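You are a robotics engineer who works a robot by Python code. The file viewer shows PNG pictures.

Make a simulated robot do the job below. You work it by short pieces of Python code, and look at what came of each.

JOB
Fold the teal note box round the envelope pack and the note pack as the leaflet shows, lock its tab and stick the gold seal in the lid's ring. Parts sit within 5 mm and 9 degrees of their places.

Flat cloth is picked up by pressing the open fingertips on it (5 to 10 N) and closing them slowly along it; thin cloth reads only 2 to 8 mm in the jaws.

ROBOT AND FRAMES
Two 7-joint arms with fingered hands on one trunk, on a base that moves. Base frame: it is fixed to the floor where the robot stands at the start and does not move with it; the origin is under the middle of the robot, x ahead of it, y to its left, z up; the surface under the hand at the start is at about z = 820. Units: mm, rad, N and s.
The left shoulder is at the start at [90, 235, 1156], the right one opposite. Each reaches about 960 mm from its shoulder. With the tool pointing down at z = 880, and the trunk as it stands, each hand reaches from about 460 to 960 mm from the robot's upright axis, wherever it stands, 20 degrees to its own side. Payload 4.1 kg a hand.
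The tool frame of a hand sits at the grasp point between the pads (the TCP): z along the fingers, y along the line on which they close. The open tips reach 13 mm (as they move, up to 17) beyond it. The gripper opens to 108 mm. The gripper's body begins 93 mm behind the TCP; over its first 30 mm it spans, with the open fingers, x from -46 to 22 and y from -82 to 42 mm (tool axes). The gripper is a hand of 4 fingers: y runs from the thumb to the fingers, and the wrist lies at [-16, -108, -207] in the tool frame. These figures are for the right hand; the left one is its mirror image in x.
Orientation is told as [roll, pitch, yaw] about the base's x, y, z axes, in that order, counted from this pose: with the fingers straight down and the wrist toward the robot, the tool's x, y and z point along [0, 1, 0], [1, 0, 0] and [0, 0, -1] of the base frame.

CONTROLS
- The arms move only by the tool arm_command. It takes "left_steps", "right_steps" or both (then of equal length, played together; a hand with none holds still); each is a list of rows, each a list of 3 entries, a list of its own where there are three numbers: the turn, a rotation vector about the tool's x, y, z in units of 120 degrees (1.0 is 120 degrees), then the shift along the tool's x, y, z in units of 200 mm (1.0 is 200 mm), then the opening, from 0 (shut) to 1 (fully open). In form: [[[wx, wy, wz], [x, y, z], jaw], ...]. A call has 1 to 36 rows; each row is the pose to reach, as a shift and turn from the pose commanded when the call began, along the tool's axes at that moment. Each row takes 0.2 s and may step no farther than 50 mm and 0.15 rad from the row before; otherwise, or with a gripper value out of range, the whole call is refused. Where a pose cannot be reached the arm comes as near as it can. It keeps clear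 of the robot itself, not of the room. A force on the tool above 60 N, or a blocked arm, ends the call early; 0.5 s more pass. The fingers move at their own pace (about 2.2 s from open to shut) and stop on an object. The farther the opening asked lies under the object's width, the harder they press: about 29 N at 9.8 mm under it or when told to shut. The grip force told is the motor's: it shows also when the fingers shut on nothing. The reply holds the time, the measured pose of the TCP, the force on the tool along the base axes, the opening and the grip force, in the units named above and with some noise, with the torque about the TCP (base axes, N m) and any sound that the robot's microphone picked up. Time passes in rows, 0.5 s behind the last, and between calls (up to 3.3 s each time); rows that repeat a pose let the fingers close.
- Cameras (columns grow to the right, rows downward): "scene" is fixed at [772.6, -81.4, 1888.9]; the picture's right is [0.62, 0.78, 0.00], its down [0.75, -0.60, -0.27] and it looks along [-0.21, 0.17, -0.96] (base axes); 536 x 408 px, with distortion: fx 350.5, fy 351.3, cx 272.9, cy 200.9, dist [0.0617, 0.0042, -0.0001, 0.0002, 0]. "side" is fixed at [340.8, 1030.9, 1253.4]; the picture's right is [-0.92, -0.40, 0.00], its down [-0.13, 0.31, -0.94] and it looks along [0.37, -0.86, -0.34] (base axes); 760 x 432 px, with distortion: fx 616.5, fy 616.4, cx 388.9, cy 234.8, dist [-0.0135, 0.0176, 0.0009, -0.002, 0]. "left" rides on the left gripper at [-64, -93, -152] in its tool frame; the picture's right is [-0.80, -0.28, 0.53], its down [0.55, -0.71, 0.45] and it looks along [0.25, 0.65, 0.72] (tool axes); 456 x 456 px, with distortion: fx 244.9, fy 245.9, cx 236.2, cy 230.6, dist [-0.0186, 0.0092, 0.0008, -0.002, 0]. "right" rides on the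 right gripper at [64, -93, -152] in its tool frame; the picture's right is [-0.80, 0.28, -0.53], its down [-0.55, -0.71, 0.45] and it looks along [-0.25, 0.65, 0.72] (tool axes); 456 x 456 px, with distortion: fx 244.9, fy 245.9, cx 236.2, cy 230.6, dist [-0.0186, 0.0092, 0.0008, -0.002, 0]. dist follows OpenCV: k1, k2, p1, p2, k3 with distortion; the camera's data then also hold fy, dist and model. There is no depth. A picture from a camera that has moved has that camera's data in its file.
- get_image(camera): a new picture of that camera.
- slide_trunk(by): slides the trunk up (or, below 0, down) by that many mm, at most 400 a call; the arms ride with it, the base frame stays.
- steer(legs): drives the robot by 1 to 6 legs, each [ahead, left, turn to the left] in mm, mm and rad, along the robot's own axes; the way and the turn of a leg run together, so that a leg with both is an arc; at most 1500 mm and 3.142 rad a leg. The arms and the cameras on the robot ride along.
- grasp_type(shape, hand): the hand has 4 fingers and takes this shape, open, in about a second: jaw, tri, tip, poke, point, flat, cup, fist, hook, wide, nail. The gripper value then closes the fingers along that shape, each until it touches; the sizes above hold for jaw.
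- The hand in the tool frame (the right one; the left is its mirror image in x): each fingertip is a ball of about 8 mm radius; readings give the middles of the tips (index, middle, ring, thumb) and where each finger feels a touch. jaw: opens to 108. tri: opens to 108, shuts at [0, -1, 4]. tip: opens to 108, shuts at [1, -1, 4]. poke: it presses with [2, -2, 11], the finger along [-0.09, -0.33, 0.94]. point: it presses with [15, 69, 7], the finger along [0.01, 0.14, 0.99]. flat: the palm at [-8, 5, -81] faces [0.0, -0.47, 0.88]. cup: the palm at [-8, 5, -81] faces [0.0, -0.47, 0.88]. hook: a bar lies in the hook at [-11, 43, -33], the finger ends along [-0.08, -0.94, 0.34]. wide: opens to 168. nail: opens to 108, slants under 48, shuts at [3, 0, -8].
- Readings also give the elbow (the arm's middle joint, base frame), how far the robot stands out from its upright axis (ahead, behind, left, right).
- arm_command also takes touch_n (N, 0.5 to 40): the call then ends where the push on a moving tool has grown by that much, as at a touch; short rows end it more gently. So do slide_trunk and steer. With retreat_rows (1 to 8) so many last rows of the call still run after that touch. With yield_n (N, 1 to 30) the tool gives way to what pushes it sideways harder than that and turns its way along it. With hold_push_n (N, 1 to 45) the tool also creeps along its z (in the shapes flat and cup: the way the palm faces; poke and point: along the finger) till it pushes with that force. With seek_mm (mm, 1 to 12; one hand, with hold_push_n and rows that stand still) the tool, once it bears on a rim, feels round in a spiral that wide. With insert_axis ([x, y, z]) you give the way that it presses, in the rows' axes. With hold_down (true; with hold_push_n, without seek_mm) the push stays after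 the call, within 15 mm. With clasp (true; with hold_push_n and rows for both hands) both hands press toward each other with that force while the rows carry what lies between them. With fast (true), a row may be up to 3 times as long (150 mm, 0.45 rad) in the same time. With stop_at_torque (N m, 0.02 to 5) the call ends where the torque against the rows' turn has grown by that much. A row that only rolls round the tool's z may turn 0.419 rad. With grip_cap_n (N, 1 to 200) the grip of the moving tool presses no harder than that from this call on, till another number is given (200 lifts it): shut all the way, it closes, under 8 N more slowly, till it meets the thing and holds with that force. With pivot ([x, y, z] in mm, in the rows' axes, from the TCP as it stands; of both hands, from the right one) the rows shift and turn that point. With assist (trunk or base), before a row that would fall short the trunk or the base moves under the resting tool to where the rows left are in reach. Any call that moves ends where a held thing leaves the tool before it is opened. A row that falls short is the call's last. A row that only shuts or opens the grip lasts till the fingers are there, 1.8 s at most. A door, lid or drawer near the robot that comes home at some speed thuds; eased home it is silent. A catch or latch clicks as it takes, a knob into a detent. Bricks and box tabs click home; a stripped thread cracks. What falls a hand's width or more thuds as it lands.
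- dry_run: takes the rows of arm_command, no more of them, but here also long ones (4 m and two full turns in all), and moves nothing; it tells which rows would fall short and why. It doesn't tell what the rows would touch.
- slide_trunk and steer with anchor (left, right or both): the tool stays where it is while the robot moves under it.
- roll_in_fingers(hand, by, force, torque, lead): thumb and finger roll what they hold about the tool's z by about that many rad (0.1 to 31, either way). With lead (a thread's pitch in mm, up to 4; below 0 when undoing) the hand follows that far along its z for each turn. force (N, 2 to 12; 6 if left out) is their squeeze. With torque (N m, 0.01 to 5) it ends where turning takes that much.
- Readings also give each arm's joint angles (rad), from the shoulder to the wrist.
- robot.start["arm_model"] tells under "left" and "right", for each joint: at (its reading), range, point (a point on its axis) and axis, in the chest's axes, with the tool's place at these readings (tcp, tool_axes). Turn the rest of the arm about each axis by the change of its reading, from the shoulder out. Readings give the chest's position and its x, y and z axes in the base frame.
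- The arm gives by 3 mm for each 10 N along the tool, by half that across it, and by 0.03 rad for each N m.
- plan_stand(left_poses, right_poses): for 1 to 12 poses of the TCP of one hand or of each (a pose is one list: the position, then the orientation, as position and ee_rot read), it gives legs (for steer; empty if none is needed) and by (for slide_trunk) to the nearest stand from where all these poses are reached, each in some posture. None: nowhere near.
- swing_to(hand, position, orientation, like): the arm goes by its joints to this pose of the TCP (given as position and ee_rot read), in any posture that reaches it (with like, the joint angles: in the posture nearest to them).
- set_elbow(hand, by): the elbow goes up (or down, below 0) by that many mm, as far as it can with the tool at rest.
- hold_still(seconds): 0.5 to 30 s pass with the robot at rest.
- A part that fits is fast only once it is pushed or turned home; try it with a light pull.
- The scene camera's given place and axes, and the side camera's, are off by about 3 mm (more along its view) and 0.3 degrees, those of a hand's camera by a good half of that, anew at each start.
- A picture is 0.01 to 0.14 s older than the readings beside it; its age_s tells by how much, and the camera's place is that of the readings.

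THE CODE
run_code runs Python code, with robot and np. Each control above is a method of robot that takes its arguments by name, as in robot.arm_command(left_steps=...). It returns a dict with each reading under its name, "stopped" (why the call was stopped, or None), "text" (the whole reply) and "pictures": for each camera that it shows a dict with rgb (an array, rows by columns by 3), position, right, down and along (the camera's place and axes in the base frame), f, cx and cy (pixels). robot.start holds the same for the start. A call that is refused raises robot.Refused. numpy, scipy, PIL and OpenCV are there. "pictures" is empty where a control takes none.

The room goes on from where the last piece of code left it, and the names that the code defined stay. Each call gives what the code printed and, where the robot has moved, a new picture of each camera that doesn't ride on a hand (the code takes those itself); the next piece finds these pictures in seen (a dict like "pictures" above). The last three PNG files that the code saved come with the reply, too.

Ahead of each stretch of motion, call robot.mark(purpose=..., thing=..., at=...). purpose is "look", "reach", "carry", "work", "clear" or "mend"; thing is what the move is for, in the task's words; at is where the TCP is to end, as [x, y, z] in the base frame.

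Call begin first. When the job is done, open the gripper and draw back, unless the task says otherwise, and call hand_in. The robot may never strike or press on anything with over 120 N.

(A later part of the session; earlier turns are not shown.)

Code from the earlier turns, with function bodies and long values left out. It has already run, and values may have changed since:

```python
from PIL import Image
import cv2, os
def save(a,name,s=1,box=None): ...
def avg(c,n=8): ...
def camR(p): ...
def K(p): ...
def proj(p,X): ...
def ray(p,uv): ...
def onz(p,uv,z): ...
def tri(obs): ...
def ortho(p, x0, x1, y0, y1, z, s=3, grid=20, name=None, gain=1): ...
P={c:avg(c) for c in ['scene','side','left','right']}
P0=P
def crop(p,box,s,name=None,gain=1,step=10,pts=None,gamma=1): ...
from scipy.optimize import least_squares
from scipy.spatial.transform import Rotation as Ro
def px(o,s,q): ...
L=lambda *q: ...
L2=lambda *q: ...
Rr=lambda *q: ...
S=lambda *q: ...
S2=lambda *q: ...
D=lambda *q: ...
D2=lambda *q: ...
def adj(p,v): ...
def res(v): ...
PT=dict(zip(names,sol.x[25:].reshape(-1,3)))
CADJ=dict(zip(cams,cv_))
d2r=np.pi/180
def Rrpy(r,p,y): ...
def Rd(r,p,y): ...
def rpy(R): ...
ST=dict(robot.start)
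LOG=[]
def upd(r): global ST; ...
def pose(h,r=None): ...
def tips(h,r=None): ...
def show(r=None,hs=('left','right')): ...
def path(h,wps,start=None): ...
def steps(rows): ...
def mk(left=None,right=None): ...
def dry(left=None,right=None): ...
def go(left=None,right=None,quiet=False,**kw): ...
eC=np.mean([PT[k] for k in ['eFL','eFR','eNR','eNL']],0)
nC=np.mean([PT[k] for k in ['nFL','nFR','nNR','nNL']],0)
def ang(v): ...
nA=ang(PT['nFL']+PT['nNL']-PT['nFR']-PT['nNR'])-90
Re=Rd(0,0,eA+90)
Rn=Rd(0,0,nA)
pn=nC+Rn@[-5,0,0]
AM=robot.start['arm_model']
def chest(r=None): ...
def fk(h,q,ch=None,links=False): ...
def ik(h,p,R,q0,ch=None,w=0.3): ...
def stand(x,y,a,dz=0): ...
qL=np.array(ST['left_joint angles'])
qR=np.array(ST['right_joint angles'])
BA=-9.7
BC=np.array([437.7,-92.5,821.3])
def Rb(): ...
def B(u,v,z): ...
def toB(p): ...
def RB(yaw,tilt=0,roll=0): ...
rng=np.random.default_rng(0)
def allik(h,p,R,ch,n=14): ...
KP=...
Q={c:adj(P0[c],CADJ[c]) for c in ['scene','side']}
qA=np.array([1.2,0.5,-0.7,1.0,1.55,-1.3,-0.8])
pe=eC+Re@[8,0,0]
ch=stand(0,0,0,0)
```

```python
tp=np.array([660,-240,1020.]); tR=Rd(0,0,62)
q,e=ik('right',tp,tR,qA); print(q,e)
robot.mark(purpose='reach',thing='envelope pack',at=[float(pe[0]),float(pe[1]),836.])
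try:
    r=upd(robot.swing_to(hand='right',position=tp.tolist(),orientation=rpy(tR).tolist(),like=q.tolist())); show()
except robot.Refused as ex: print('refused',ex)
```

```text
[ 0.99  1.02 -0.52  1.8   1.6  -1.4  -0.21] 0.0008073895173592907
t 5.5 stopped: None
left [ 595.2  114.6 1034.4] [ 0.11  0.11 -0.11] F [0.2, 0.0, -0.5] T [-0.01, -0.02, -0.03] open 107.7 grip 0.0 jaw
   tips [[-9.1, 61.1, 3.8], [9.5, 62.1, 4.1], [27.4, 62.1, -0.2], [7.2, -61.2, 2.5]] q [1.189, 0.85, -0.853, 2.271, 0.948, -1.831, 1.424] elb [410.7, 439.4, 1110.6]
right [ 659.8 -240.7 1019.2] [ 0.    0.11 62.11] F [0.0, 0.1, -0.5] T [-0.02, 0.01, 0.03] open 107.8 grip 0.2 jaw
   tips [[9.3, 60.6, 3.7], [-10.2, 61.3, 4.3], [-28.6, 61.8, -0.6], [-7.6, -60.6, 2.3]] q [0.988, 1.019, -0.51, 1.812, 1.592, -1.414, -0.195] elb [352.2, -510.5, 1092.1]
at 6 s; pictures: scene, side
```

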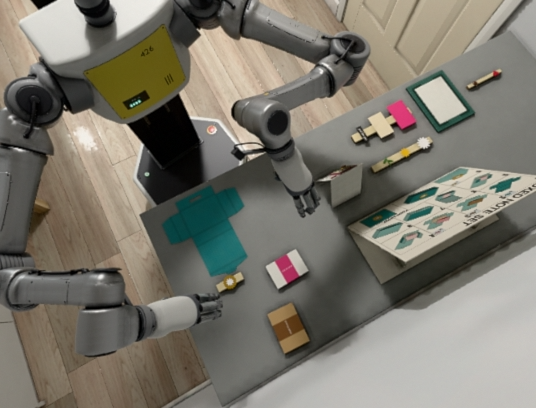

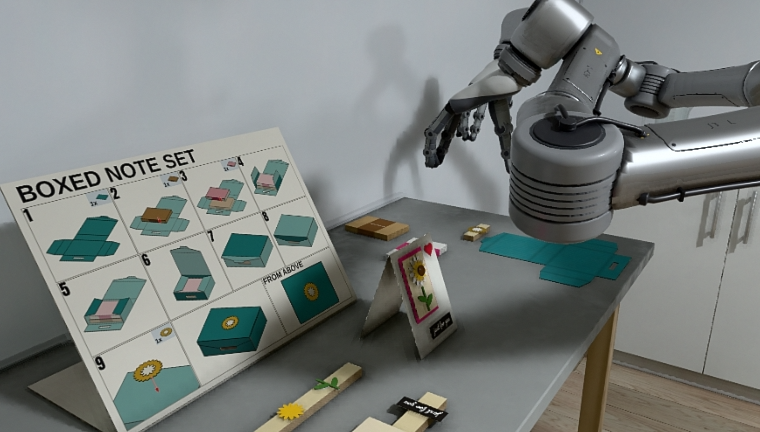

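```python
def havg(h,n=4):
    p=avg(h,n); v=CADJ[h]
    # mount correction, kept in the tool frame
    Rn_=pose(h)[1]; R_0=pose(h,robot.start)[1]; M=Rn_@R_0.T
    return adj(p,np.r_[M@v[:3],M@v[3:]])
PR1=havg('right'); save(PR1,'r.png',2)
r=upd(robot.steer(legs=[[45,0,0]])); show(); print(r['robot x, y, heading'])
dry(left=[(12,[*pn[:2],900],Rn,.86)],right=[(12,[*pe[:2],885],Re,.86),(4,[*pe[:2],836],None,None)])
```

```text
t 7.1 stopped: None
left [ 639.   115.4 1035.1] [ 0.11  0.11 -0.11] F [-0.8, -0.7, -0.2] T [0.02, -0.03, -0.01] open 107.7 grip 0.0 jaw
   tips [[-9.1, 61.1, 3.8], [9.5, 62.1, 4.1], [27.4, 62.1, -0.2], [7.2, -61.2, 2.5]] q [1.189, 0.85, -0.853, 2.272, 0.948, -1.831, 1.424] elb [456.8, 438.1, 1107.9]
right [ 703.9 -240.2 1022.1] [ 0.    0.11 62.11] F [0.3, 0.8, -0.4] T [0.0, -0.04, 0.01] open 107.8 grip 0.1 jaw
   tips [[9.3, 60.6, 3.7], [-10.2, 61.3, 4.3], [-28.6, 61.8, -0.6], [-7.6, -60.6, 2.3]] q [0.988, 1.021, -0.508, 1.817, 1.593, -1.414, -0.194] elb [396.8, -507.2, 1092.8]
[48.8, -2.8, -0.001]
{'left_steps': (16, array([23.36,  0.02])), 'right_steps': (16, array([27.16,  0.03]))}
every row is in reach
left fingertips at the last pose, as now bent (base frame): [[785.0, -15.0, 897.0], [789.0, 4.0, 897.0], [792.0, 22.0, 901.0], [667.0, 18.0, 899.0]]
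right fingertips at the last pose, as now bent (base frame): [[854.0, -29.0, 830.0], [873.0, -33.0, 830.0], [890.0, -37.0, 834.0], [842.0, -152.0, 832.0]]
at 7 s; pictures: scene, side, r.png
```

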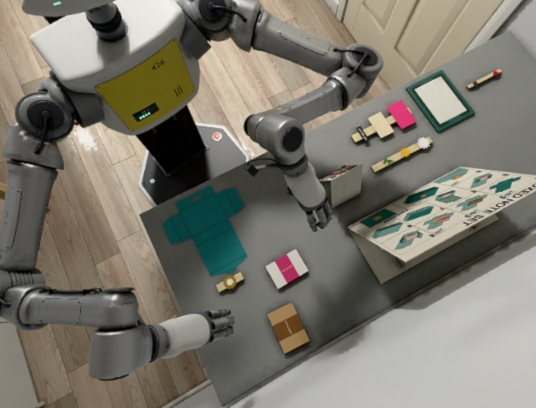

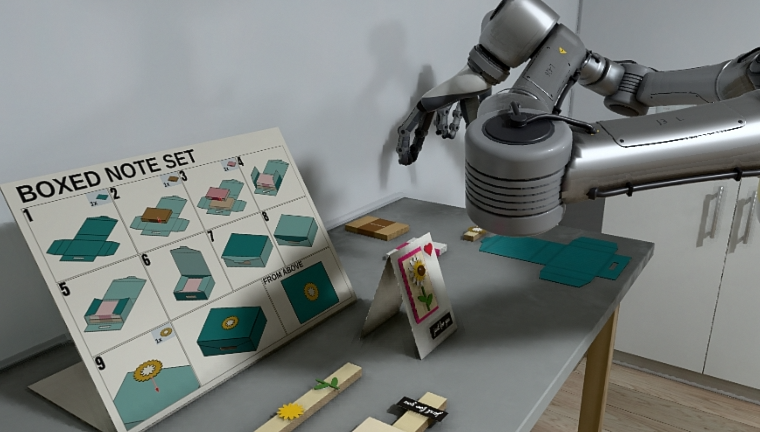

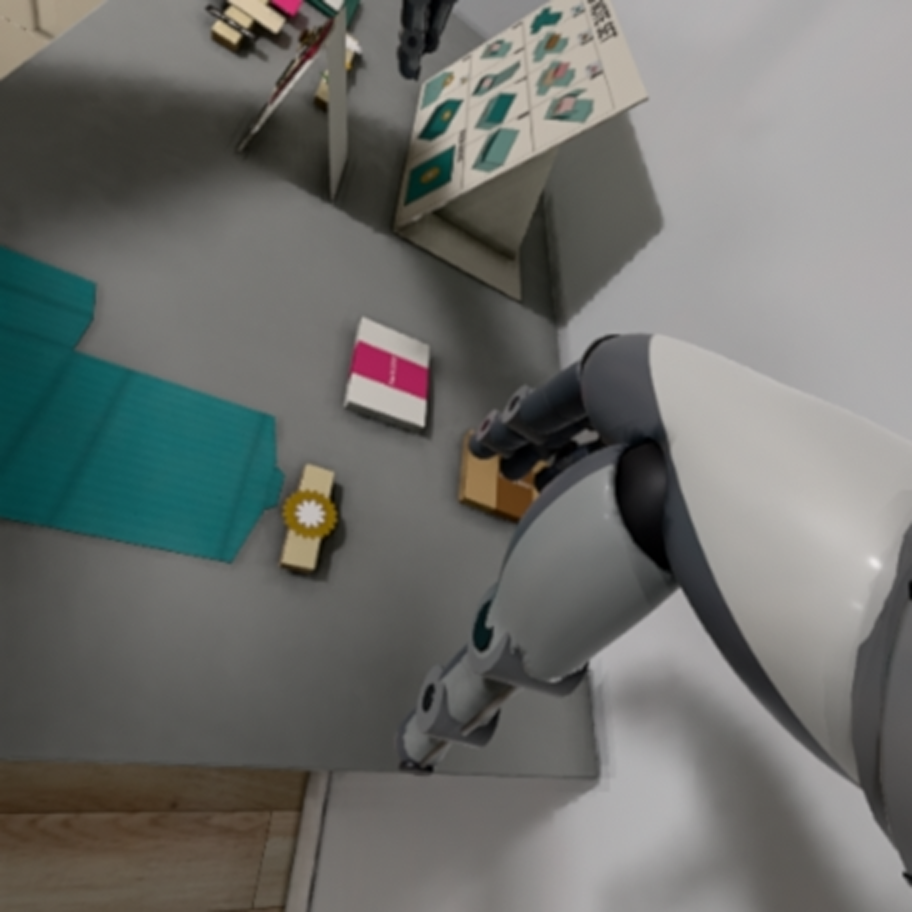

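```python
robot.mark(purpose='reach',thing='envelope pack and note pack',at=[float(pe[0]),float(pe[1]),836.])
go(left=[(12,[*pn[:2],880],Rn,.86)],right=[(12,[*pe[:2],880],Re,.87)])
PL=havg('left');PR=havg('right')
def mark_pts(p,pts,name,s=2,box=(0,0,456,456),gain=1.1):
    return crop(p,box,s,name,gain,step=50 if s<4 else 10,pts=pts)
mark_pts(PL,[PT[k] for k in PT]+list(tips('left')),'l.png');mark_pts(PR,[PT[k] for k in PT]+list(tips('right')),'r.png')
```

```text
t 10.6 stopped: None
left [725.3   2.8 880. ] [-0.17  0.23 -7.68] F [-0.1, 0.2, 0.9] T [-0.01, 0.01, -0.01] open 93.1 grip 0.0 jaw
   tips [[-8.1, 54.1, 4.1], [9.6, 54.7, 4.4], [26.5, 55.6, 0.5], [5.9, -53.4, 2.8]] q [1.136, 0.552, -1.147, 1.819, 0.639, -1.464, 1.293] elb [480.9, 345.5, 1037.1]
right [848.8 -91.7 877.6] [ 0.    0.11 76.95] F [-0.8, -0.3, -0.2] T [0.04, -0.02, -0.01] open 92.5 grip 0.0 jaw
   tips [[8.0, 53.6, 3.5], [-9.6, 55.2, 4.4], [-27.3, 55.8, 0.5], [-5.9, -55.0, 1.8]] q [1.239, 0.438, -0.717, 0.892, 1.504, -1.309, -0.827] elb [501.4, -293.4, 1071.1]
  > left joints allow a turn about the tool's z of: [2.618, -1.745]
  > right joints allow a turn about the tool's z of: [1.745, -0.175]
Traceback (most recent call last):
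  File "code15", line 7, in <module>
    mark_pts(PL,[PT[k] for k in PT]+list(tips('left')),'l.png');mark_pts(PR,[PT[k] for k in PT]+list(tips('right')),'r.png')
    ~~~~~~~~^^^^^^^^^^^^^^^^^^^^^^^^^^^^^^^^^^^^^^^^^^^^^^^^^^^
  File "code15", line 6, in mark_pts
    return crop(p,box,s,name,gain,step=50 if s<4 else 10,pts=pts)
  File "code3", line 13, in crop
    u,v=proj(p,q); cv2.circle(a,(int((u-box[0]+.5)*s),int((v-box[1]+.5)*s)),2,(255,0,0),-1)
                   ~~~~~~~~~~^^^^^^^^^^^^^^^^^^^^^^^^^^^^^^^^^^^^^^^^^^^^^^^^^^^^^^^^^^^^^^
cv2.error: OpenCV(4.12.0) :-1: error: (-5:Bad argument) in function 'circle'
> Overload resolution failed:
>  - Can't parse 'center'. Sequence item with index 0 has a wrong type
>  - Can't parse 'center'. Sequence item with index 0 has a wrong type
at 11 s; pictures: scene, side
```

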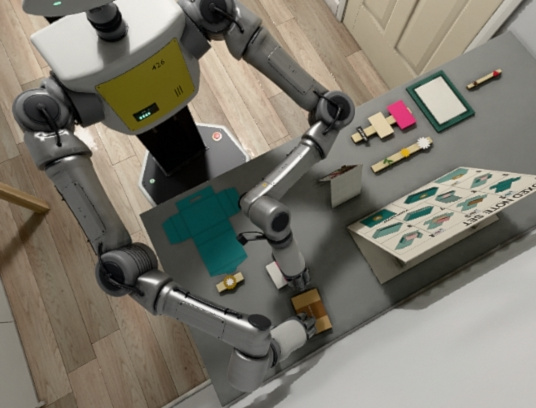

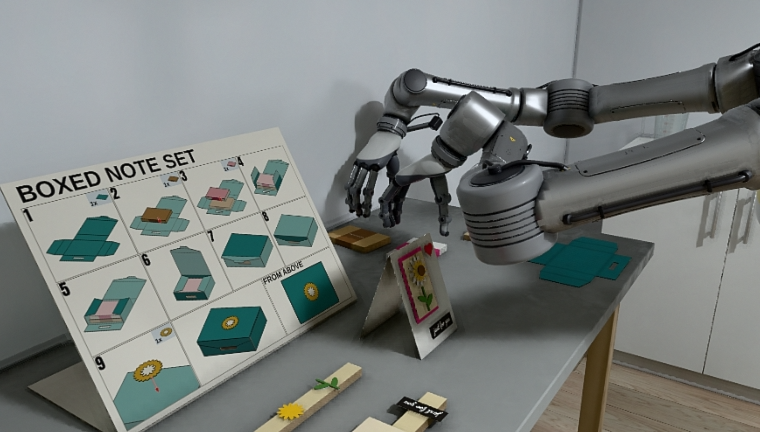

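```python
def crop(p,box,s,name=None,gain=1,step=10,pts=None,gamma=1,lines=None):
    a=p['rgb'][box[1]:box[3],box[0]:box[2]]
    a=cv2.resize(a,None,fx=s,fy=s,interpolation=cv2.INTER_LANCZOS4)
    a=np.clip(255*(a/255.*gain)**gamma,0,255).astype(np.uint8).copy()
    if step:
        for u in range(-(-box[0]//step)*step,box[2],step):
            c=int((u-box[0]+.5)*s); cv2.line(a,(c,0),(c,8),(255,255,0),1); cv2.putText(a,str(u),(c-12,20),0,0.4,(255,255,0),1)
        for v in range(-(-box[1]//step)*step,box[3],step):
            r=int((v-box[1]+.5)*s); cv2.line(a,(0,r),(8,r),(255,255,0),1); cv2.putText(a,str(v),(10,r+4),0,0.4,(255,255,0),1)
    def to(q):
        c=camR(p)@(np.asarray(q)-p['position'])
        if c[2]<10 or np.hypot(c[0],c[1])/c[2]>1.6: return None
        u,v=proj(p,q); return (int((u-box[0]+.5)*s),int((v-box[1]+.5)*s))
    if pts is not None:
        for q in np.atleast_2d(pts):
            w=to(q)
            if w: cv2.circle(a,w,2,(255,0,0),-1)
    for ln in lines or []:
        for q1,q2 in zip(ln[:-1],ln[1:]):
            w=[to(np.asarray(q1)*(1-t)+np.asarray(q2)*t) for t in np.linspace(0,1,9)]
            for w1,w2 in zip(w[:-1],w[1:]):
                if w1 and w2: cv2.line(a,w1,w2,(255,60,60),1,cv2.LINE_AA)
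    if name: Image.fromarray(a).save(name)
    return a
mark_pts(PL,[PT[k] for k in PT]+list(tips('left')),'l.png',2.5);mark_pts(PR,[PT[k] for k in PT]+list(tips('right')),'r.png',2.5)
```

```text
at 11 s; pictures: l.png, r.png
```

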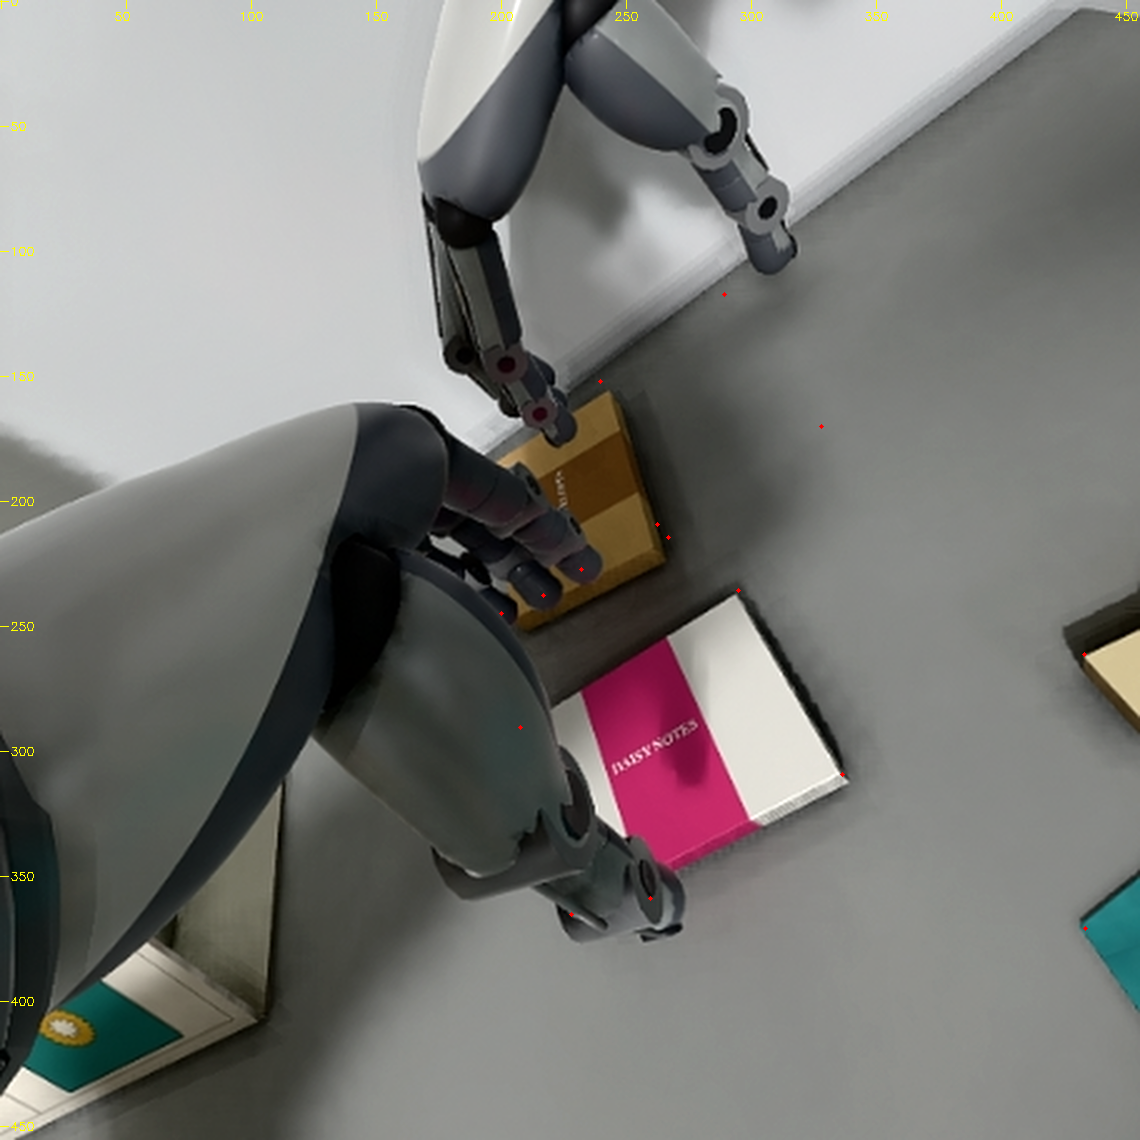

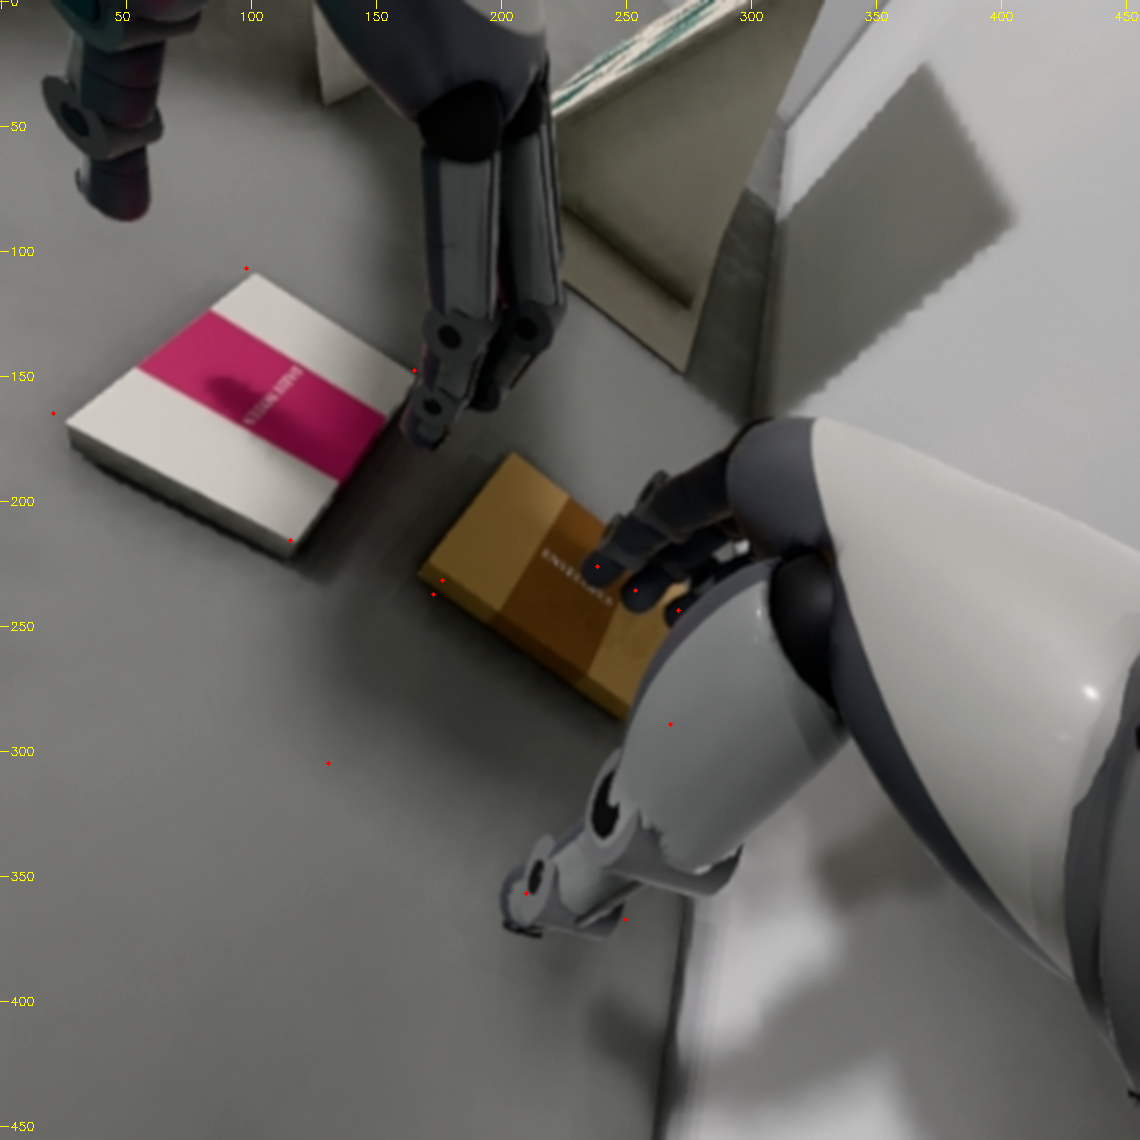

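```python
PS=adj(avg('scene'),CADJ['scene']); PD=adj(avg('side'),CADJ['side'])
a=ortho(PS,640,960,-180,100,834.3,3,20,None,1.3)
b=ortho(PD,640,960,-180,100,834.3,3,20,None,1.3)
Image.fromarray(np.hstack([a,b])).save('a.png')
a=ortho(PL,640,960,-180,100,834.3,3,20,None,1.3)
b=ortho(PR,640,960,-180,100,834.3,3,20,None,1.3)
Image.fromarray(np.hstack([a,b])).save('b.png')
print(LOG[-1]['text'])
```

```text
time_s: 10.6
left_position: [725.3, 2.8, 880.0]
left_ee_rot: [-0.003, 0.004, -0.134]
left_ft_force: [-0.1, 0.2, 0.9]
left_torque: [-0.01, 0.01, -0.01]
left_opening: 93.1
left_grip_force: 0.0
left_shape: jaw
left_fingertips: [[-8.1, 54.1, 4.1], [9.6, 54.7, 4.4], [26.5, 55.6, 0.5], [5.9, -53.4, 2.8]]
left_joint angles: [1.136, 0.552, -1.147, 1.819, 0.639, -1.464, 1.293]
left_elbow: [480.9, 345.5, 1037.1]
right_position: [848.8, -91.7, 877.6]
right_ee_rot: [0.0, 0.002, 1.343]
right_ft_force: [-0.8, -0.3, -0.2]
right_torque: [0.04, -0.02, -0.01]
right_opening: 92.5
right_grip_force: 0.0
right_shape: jaw
right_fingertips: [[8.0, 53.6, 3.5], [-9.6, 55.2, 4.4], [-27.3, 55.8, 0.5], [-5.9, -55.0, 1.8]]
right_joint angles: [1.239, 0.438, -0.717, 0.892, 1.504, -1.309, -0.827]
right_elbow: [501.4, -293.4, 1071.1]
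left joints allow a turn about the tool's z of: [2.618, -1.745]
right joints allow a turn about the tool's z of: [1.745, -0.175]
trunk travel left (down, up): [-651.0, 289.0]
robot x, y, heading: [48.7, -2.8, -0.001]
stands out: [859.0, 289.0, 406.0, 381.0]
chest position: [51.3, -0.5, 1145.1]
chest axes: [[1.0, 0.0, -0.0054], [0.0, 1.0, 0.0002], [0.0054, -0.0002, 1.0]]
at 11 s; pictures: a.png, b.png
```

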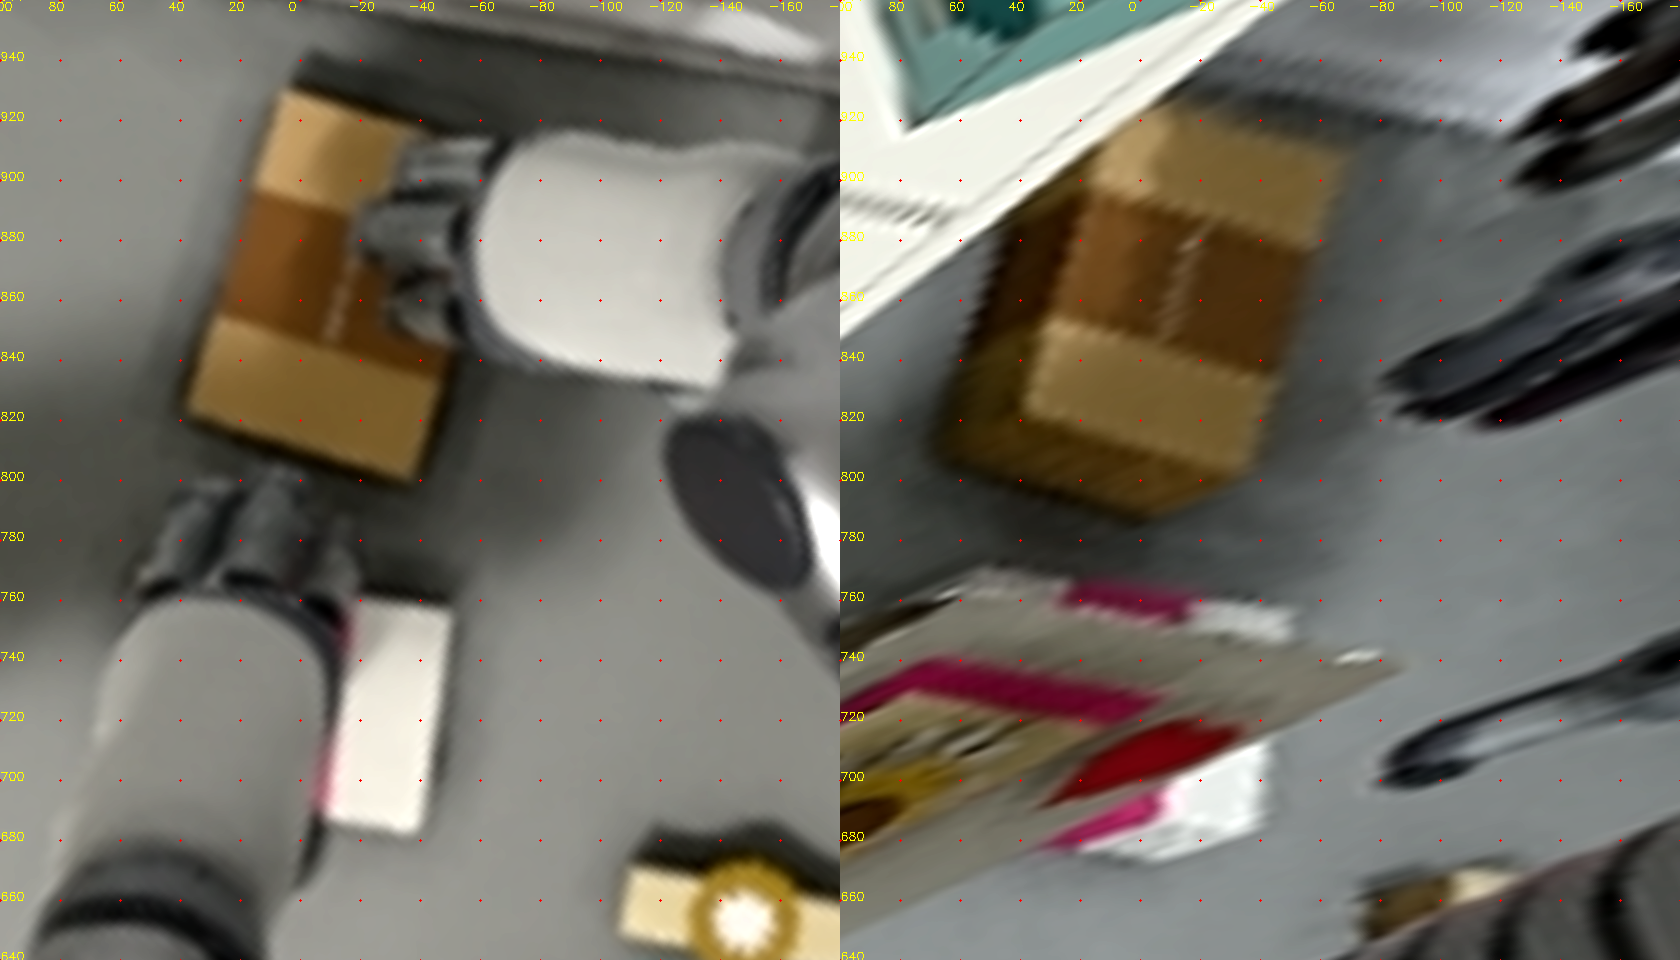

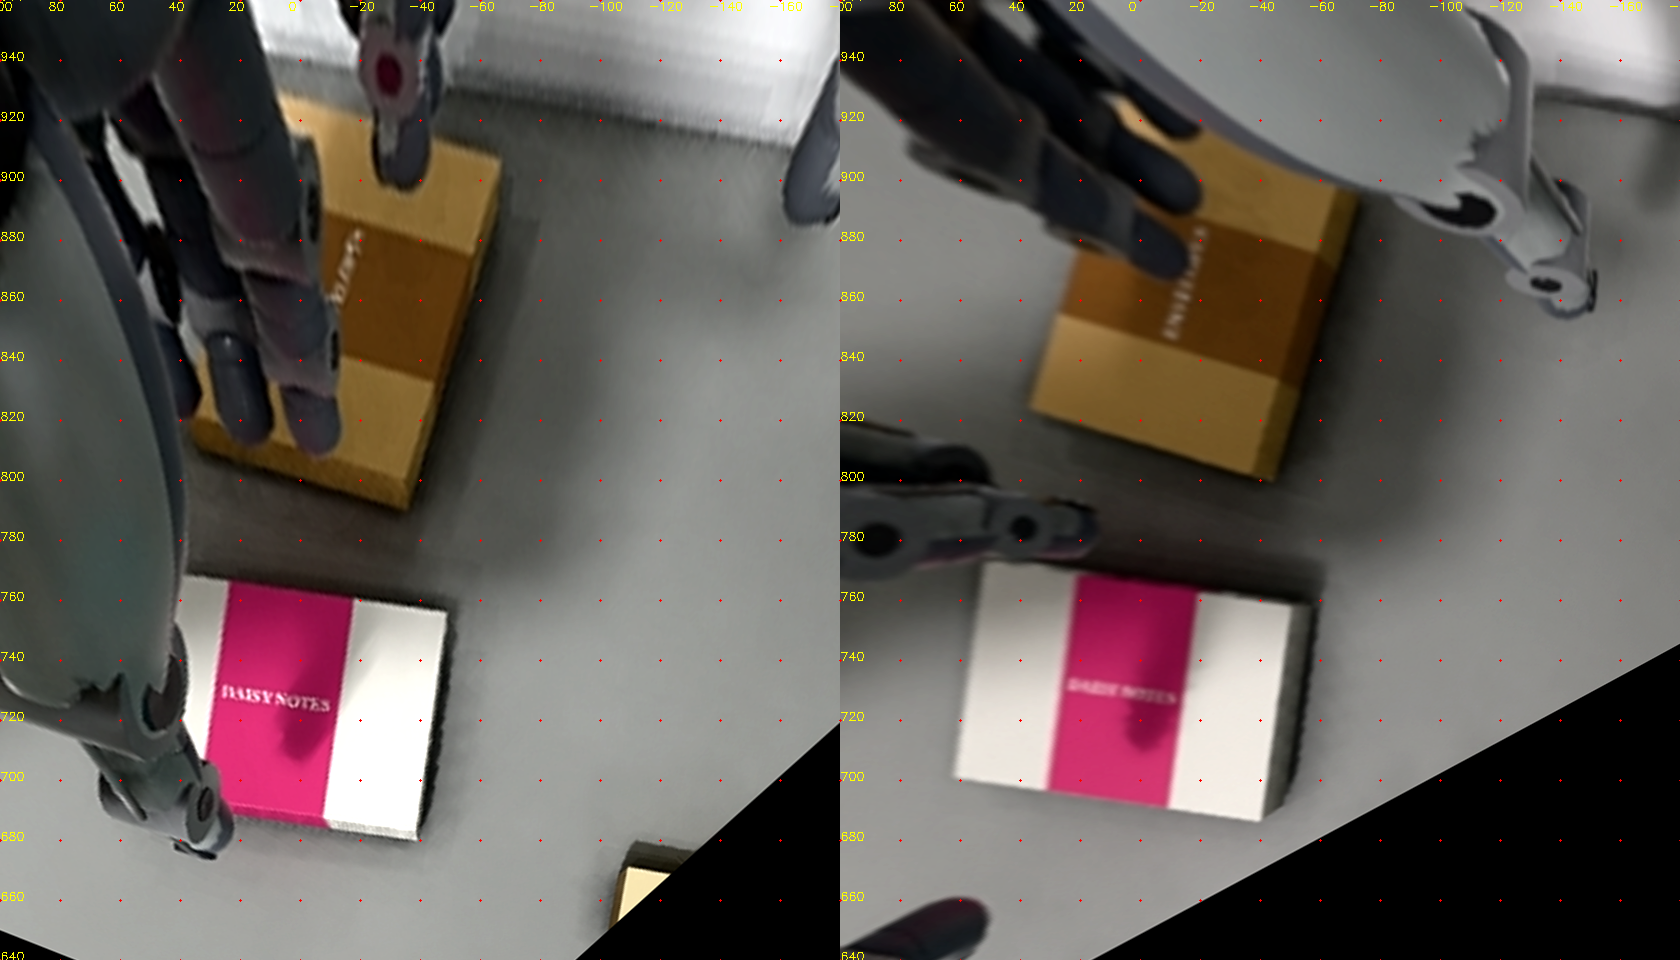

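```python
a=ortho(PR1,460,790,-200,80,834.3,3,20,None,1.3)
b=ortho(PR1,460,790,-200,80,822.7,3,20,None,1.3)
Image.fromarray(np.hstack([a,b])).save('a.png')
eC=np.array([865.2,-15,834.3]); eA=-16; Re=Rd(0,0,eA+90); pe=eC+Re@[8,0,0]
dry(right=[(6,[*pe[:2],872],Re,.87),(4,[*pe[:2],835],None,None)])
print(ik('right',np.array([*pe[:2],835]),Re,np.array(ST['right_joint angles'])))
```

```text
{'right_steps': (10, array([18.25,  0.01]))}
every row is in reach
right fingertips at the last pose, as now bent (base frame): [[865.0, 42.0, 831.0], [882.0, 38.0, 831.0], [899.0, 35.0, 835.0], [848.0, -66.0, 833.0]]
(array([ 1.32,  0.22, -0.76,  0.57,  1.48, -1.17, -0.89]), np.float64(0.0015985508045560208))
at 11 s; pictures: scene, side, a.png
```

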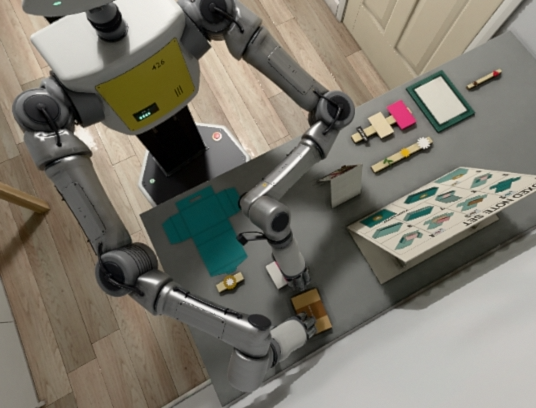

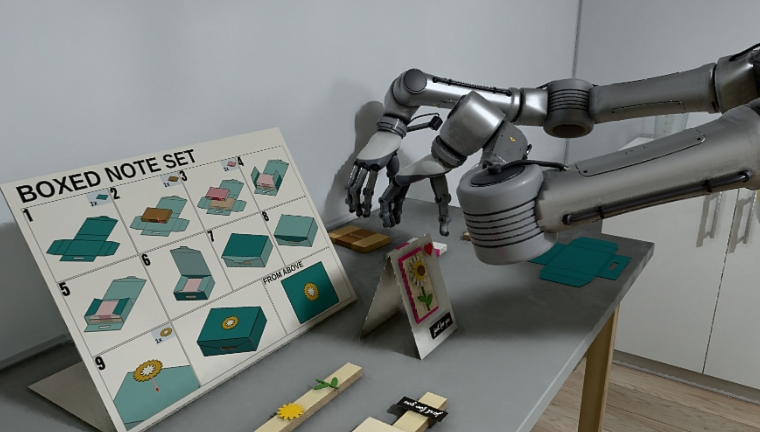

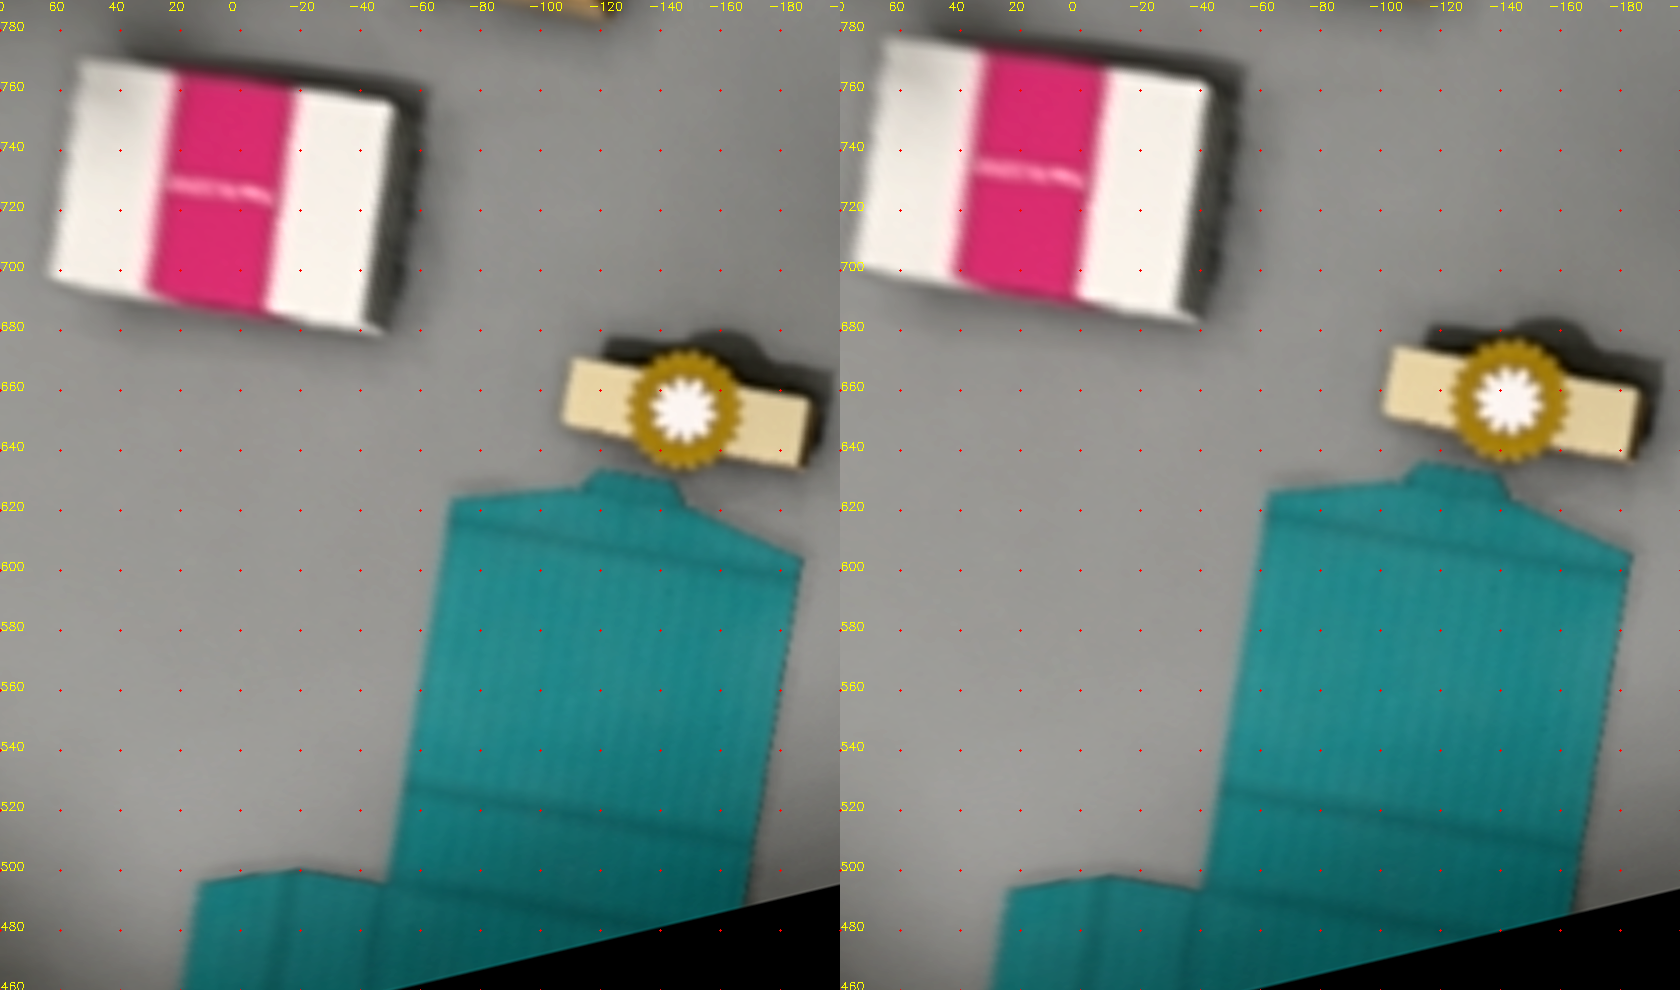

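```python
CARD=np.array([a*(1-t)+b*t for a,b in [(np.array([620.6,245.6,960]),np.array([637.3,348,960])),(np.array([620.6,245.6,960]),np.array([568,254,821])),(np.array([637.3,348,960]),np.array([585,356,821])),(np.array([620.6,245.6,960]),np.array([671,237,821]))] for t in np.linspace(0,1,8)])
def segd(a,b,X):
    t=np.clip((X-a)@(b-a)/((b-a)@(b-a)),0,1); return np.linalg.norm(X-a-t[:,None]*(b-a),axis=1).min()
def card_clear(q,ch=None):
    p_,R_,J=fk('left',q,ch,True); return [round(segd(J[i],J[i+1],CARD)) for i in range(2,6)]+[round(segd(J[6],p_+R_@[8,-20,-100],CARD))]
qL=np.array(ST['left_joint angles']); print(card_clear(qL),card_clear(ik('left',np.array([*pn[:2],835]),Rn,qL)[0]))
Re=Rd(0,-1.0,eA+90); Rn=Rd(0,-0.8,nA)
robot.mark(purpose='reach',thing='envelope pack and note pack',at=[float(pe[0]),float(pe[1]),835.])
go(left=[(6,[*pn[:2],835],Rn,.86)],right=[(6,[*pe[:2],866],Re,.87),(5,[*pe[:2],835.5],None,None)])
PL=havg('left');PR=havg('right')
a=crop(PL,(150,130,456,456),2.6,None,1.2,50,pts=tips('left'));b=crop(PR,(0,130,306,456),2.6,None,1.5,50,pts=tips('right'))
Image.fromarray(np.hstack([a,b])).save('a.png')
```

```text
[168, 117, 117, 235, 235] [166, 104, 100, 222, 223]
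t 13.9 stopped: None
left [726.6   2.1 836.4] [ 0.23 -0.92 -8.19] F [0.4, 0.5, -0.1] T [0.02, -0.01, -0.02] open 93.1 grip 0.0 jaw
   tips [[-8.1, 54.1, 4.1], [9.6, 54.7, 4.4], [26.5, 55.6, 0.5], [5.9, -53.4, 2.8]] q [1.073, 0.529, -1.192, 1.773, 0.541, -1.395, 1.293] elb [473.4, 344.4, 1010.7]
right [857.2 -12.7 835.8] [-0.23 -0.92 74.14] F [-0.7, 0.1, 0.4] T [-0.02, -0.01, -0.01] open 92.5 grip 0.1 jaw
   tips [[8.0, 53.6, 3.5], [-9.6, 55.2, 4.4], [-27.1, 55.2, -0.5], [-5.9, -55.0, 1.8]] q [1.272, 0.255, -0.735, 0.702, 1.436, -1.178, -0.824] elb [508.1, -225.4, 1064.9]
  > left joints allow a turn about the tool's z of: [2.443, -1.047]
  > right joints allow a turn about the tool's z of: [1.047, 0.0]
at 14 s; pictures: scene, side, a.png
```

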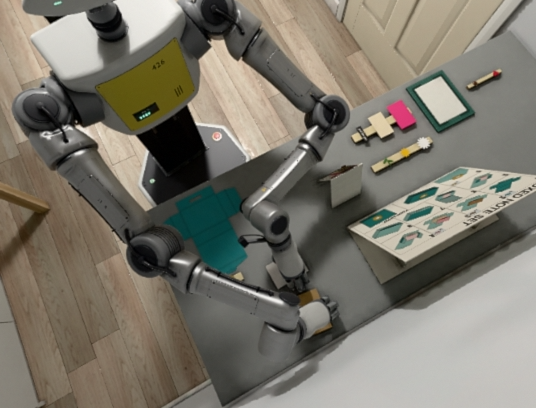

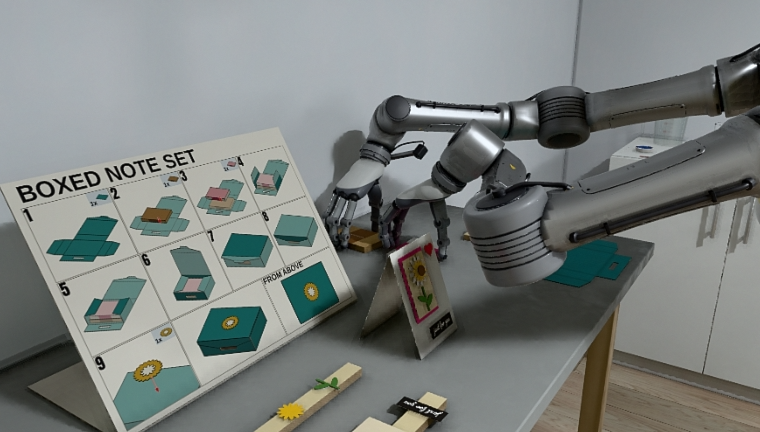

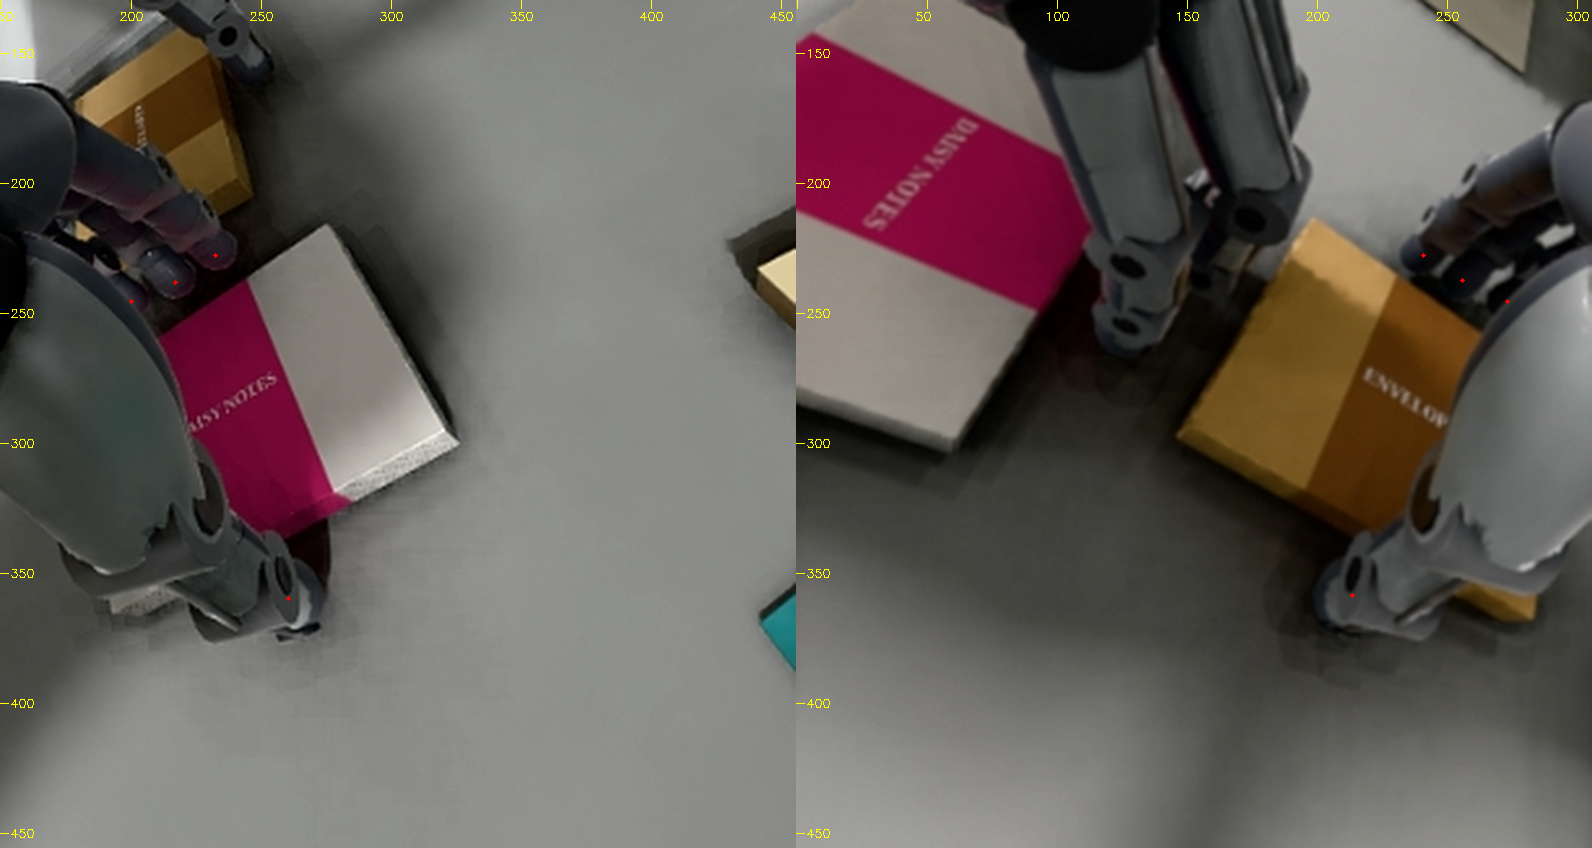

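```python
def fit_rigid(p,model,uvs,x0):
    def f(v):
        R=Ro.from_euler('z',v[3]*d2r).as_matrix(); return (proj(p,v[:3]+np.array(model)@R.T)-np.array(uvs)).ravel()
    s=least_squares(f,x0); return s.x,s.fun
c=lambda *q:px((150,130),2.6,q)
print(fit_rigid(PL,[[37.25,-52.3,0],[-37.25,-52.3,0],[-37.25,-52.3,-13],[37.25,-20,0],[-37.25,-20,0],[-37.25,52.3,-13]],[c(329,225),c(446,429),c(459,443),c(248,279),c(335,492),c(111,614)],[*nC,nA]))
c=lambda a,b:px((0,130),2.6,(a-796,b))
print(fit_rigid(PR,[[-56,38.5,0],[-56,-38.5,0],[-56,-38.5,-13],[-21.3,38.5,0],[-21.3,-38.5,0],[56,-38.5,-13]],[c(1312,218),c(1184,424),c(1176,437),c(1396,277),c(1308,487),c(1534,620)],[*eC,eA]))
print(tips('left'),tips('right'))
```

```text
(array([726.76,   6.62, 838.73,  -9.66]), array([-0.65, -3.8 , -0.65,  1.7 ,  0.41,  1.77, -2.52, -2.8 , -3.88,  1.4 ,  7.86,  0.21]))
(array([862.94, -15.19, 838.48, -15.27]), array([-0.07, -3.33,  2.03,  0.68, -0.8 ,  1.32,  2.08, -2.78,  2.6 ,  2.42, -6.53,  0.31]))
[[779.05 -13.62 833.13]
 [782.17   3.81 832.91]
 [785.41  20.41 836.9 ]
 [674.64  15.55 832.77]] [[864.18  41.09 833.13]
 [881.55  37.83 832.32]
 [898.35  32.98 837.29]
 [847.86 -67.19 833.14]]
at 14 s; pictures: none, as the robot has not moved
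```

```python
c=lambda *q:px((150,130),2.6,q)
print(fit_rigid(PL,[[37.25,-52.3,0],[-37.25,-52.3,0],[-37.25,-52.3,-13],[37.25,-20,0],[-37.25,-20,0]],[c(329,225),c(446,429),c(459,443),c(248,279),c(335,492)],[*nC,nA]))
c=lambda a,b:px((0,130),2.6,(a-796,b))
print(fit_rigid(PR,[[-56,38.5,0],[-56,-38.5,0],[-56,-38.5,-13],[-21.3,38.5,0],[-21.3,-38.5,0]],[c(1312,218),c(1184,424),c(1176,437),c(1396,277),c(1308,487)],[*eC,eA]))
def cuboid(C,R,d):
    a,b,h=d; T=[C+R@[a*i/2,b*j/2,0] for i,j in [(1,1),(1,-1),(-1,-1),(-1,1),(1,1)]]; Bt=[t-R[:,2]*h for t in T]
    return [T,Bt]+[[t,b_] for t,b_ in zip(T,Bt)]
Rz=lambda a:Ro.from_euler('z',a*d2r).as_matrix()
ln=cuboid(nC,Rz(nA),(74.5,104.6,13))+cuboid(eC,Rz(eA),(112,77,13))
crop(PL,(160,130,350,400),4,'l.png',1.2,50,lines=ln);crop(PR,(0,130,300,400),4,'r.png',1.5,50,lines=ln)
```

```text
(array([729.77,   7.41, 829.74,  -8.37]), array([ 0.08, -0.07, -0.14,  0.14,  0.56, -0.01, -0.09,  0.4 , -0.4 , -0.39]))
(array([864.55, -13.18, 830.92, -16.4 ]), array([-0.61, -0.14,  1.65, -0.61, -0.88, -0.16,  0.05, -0.04, -0.42,  0.95]))
at 14 s; pictures: l.png, r.png
```

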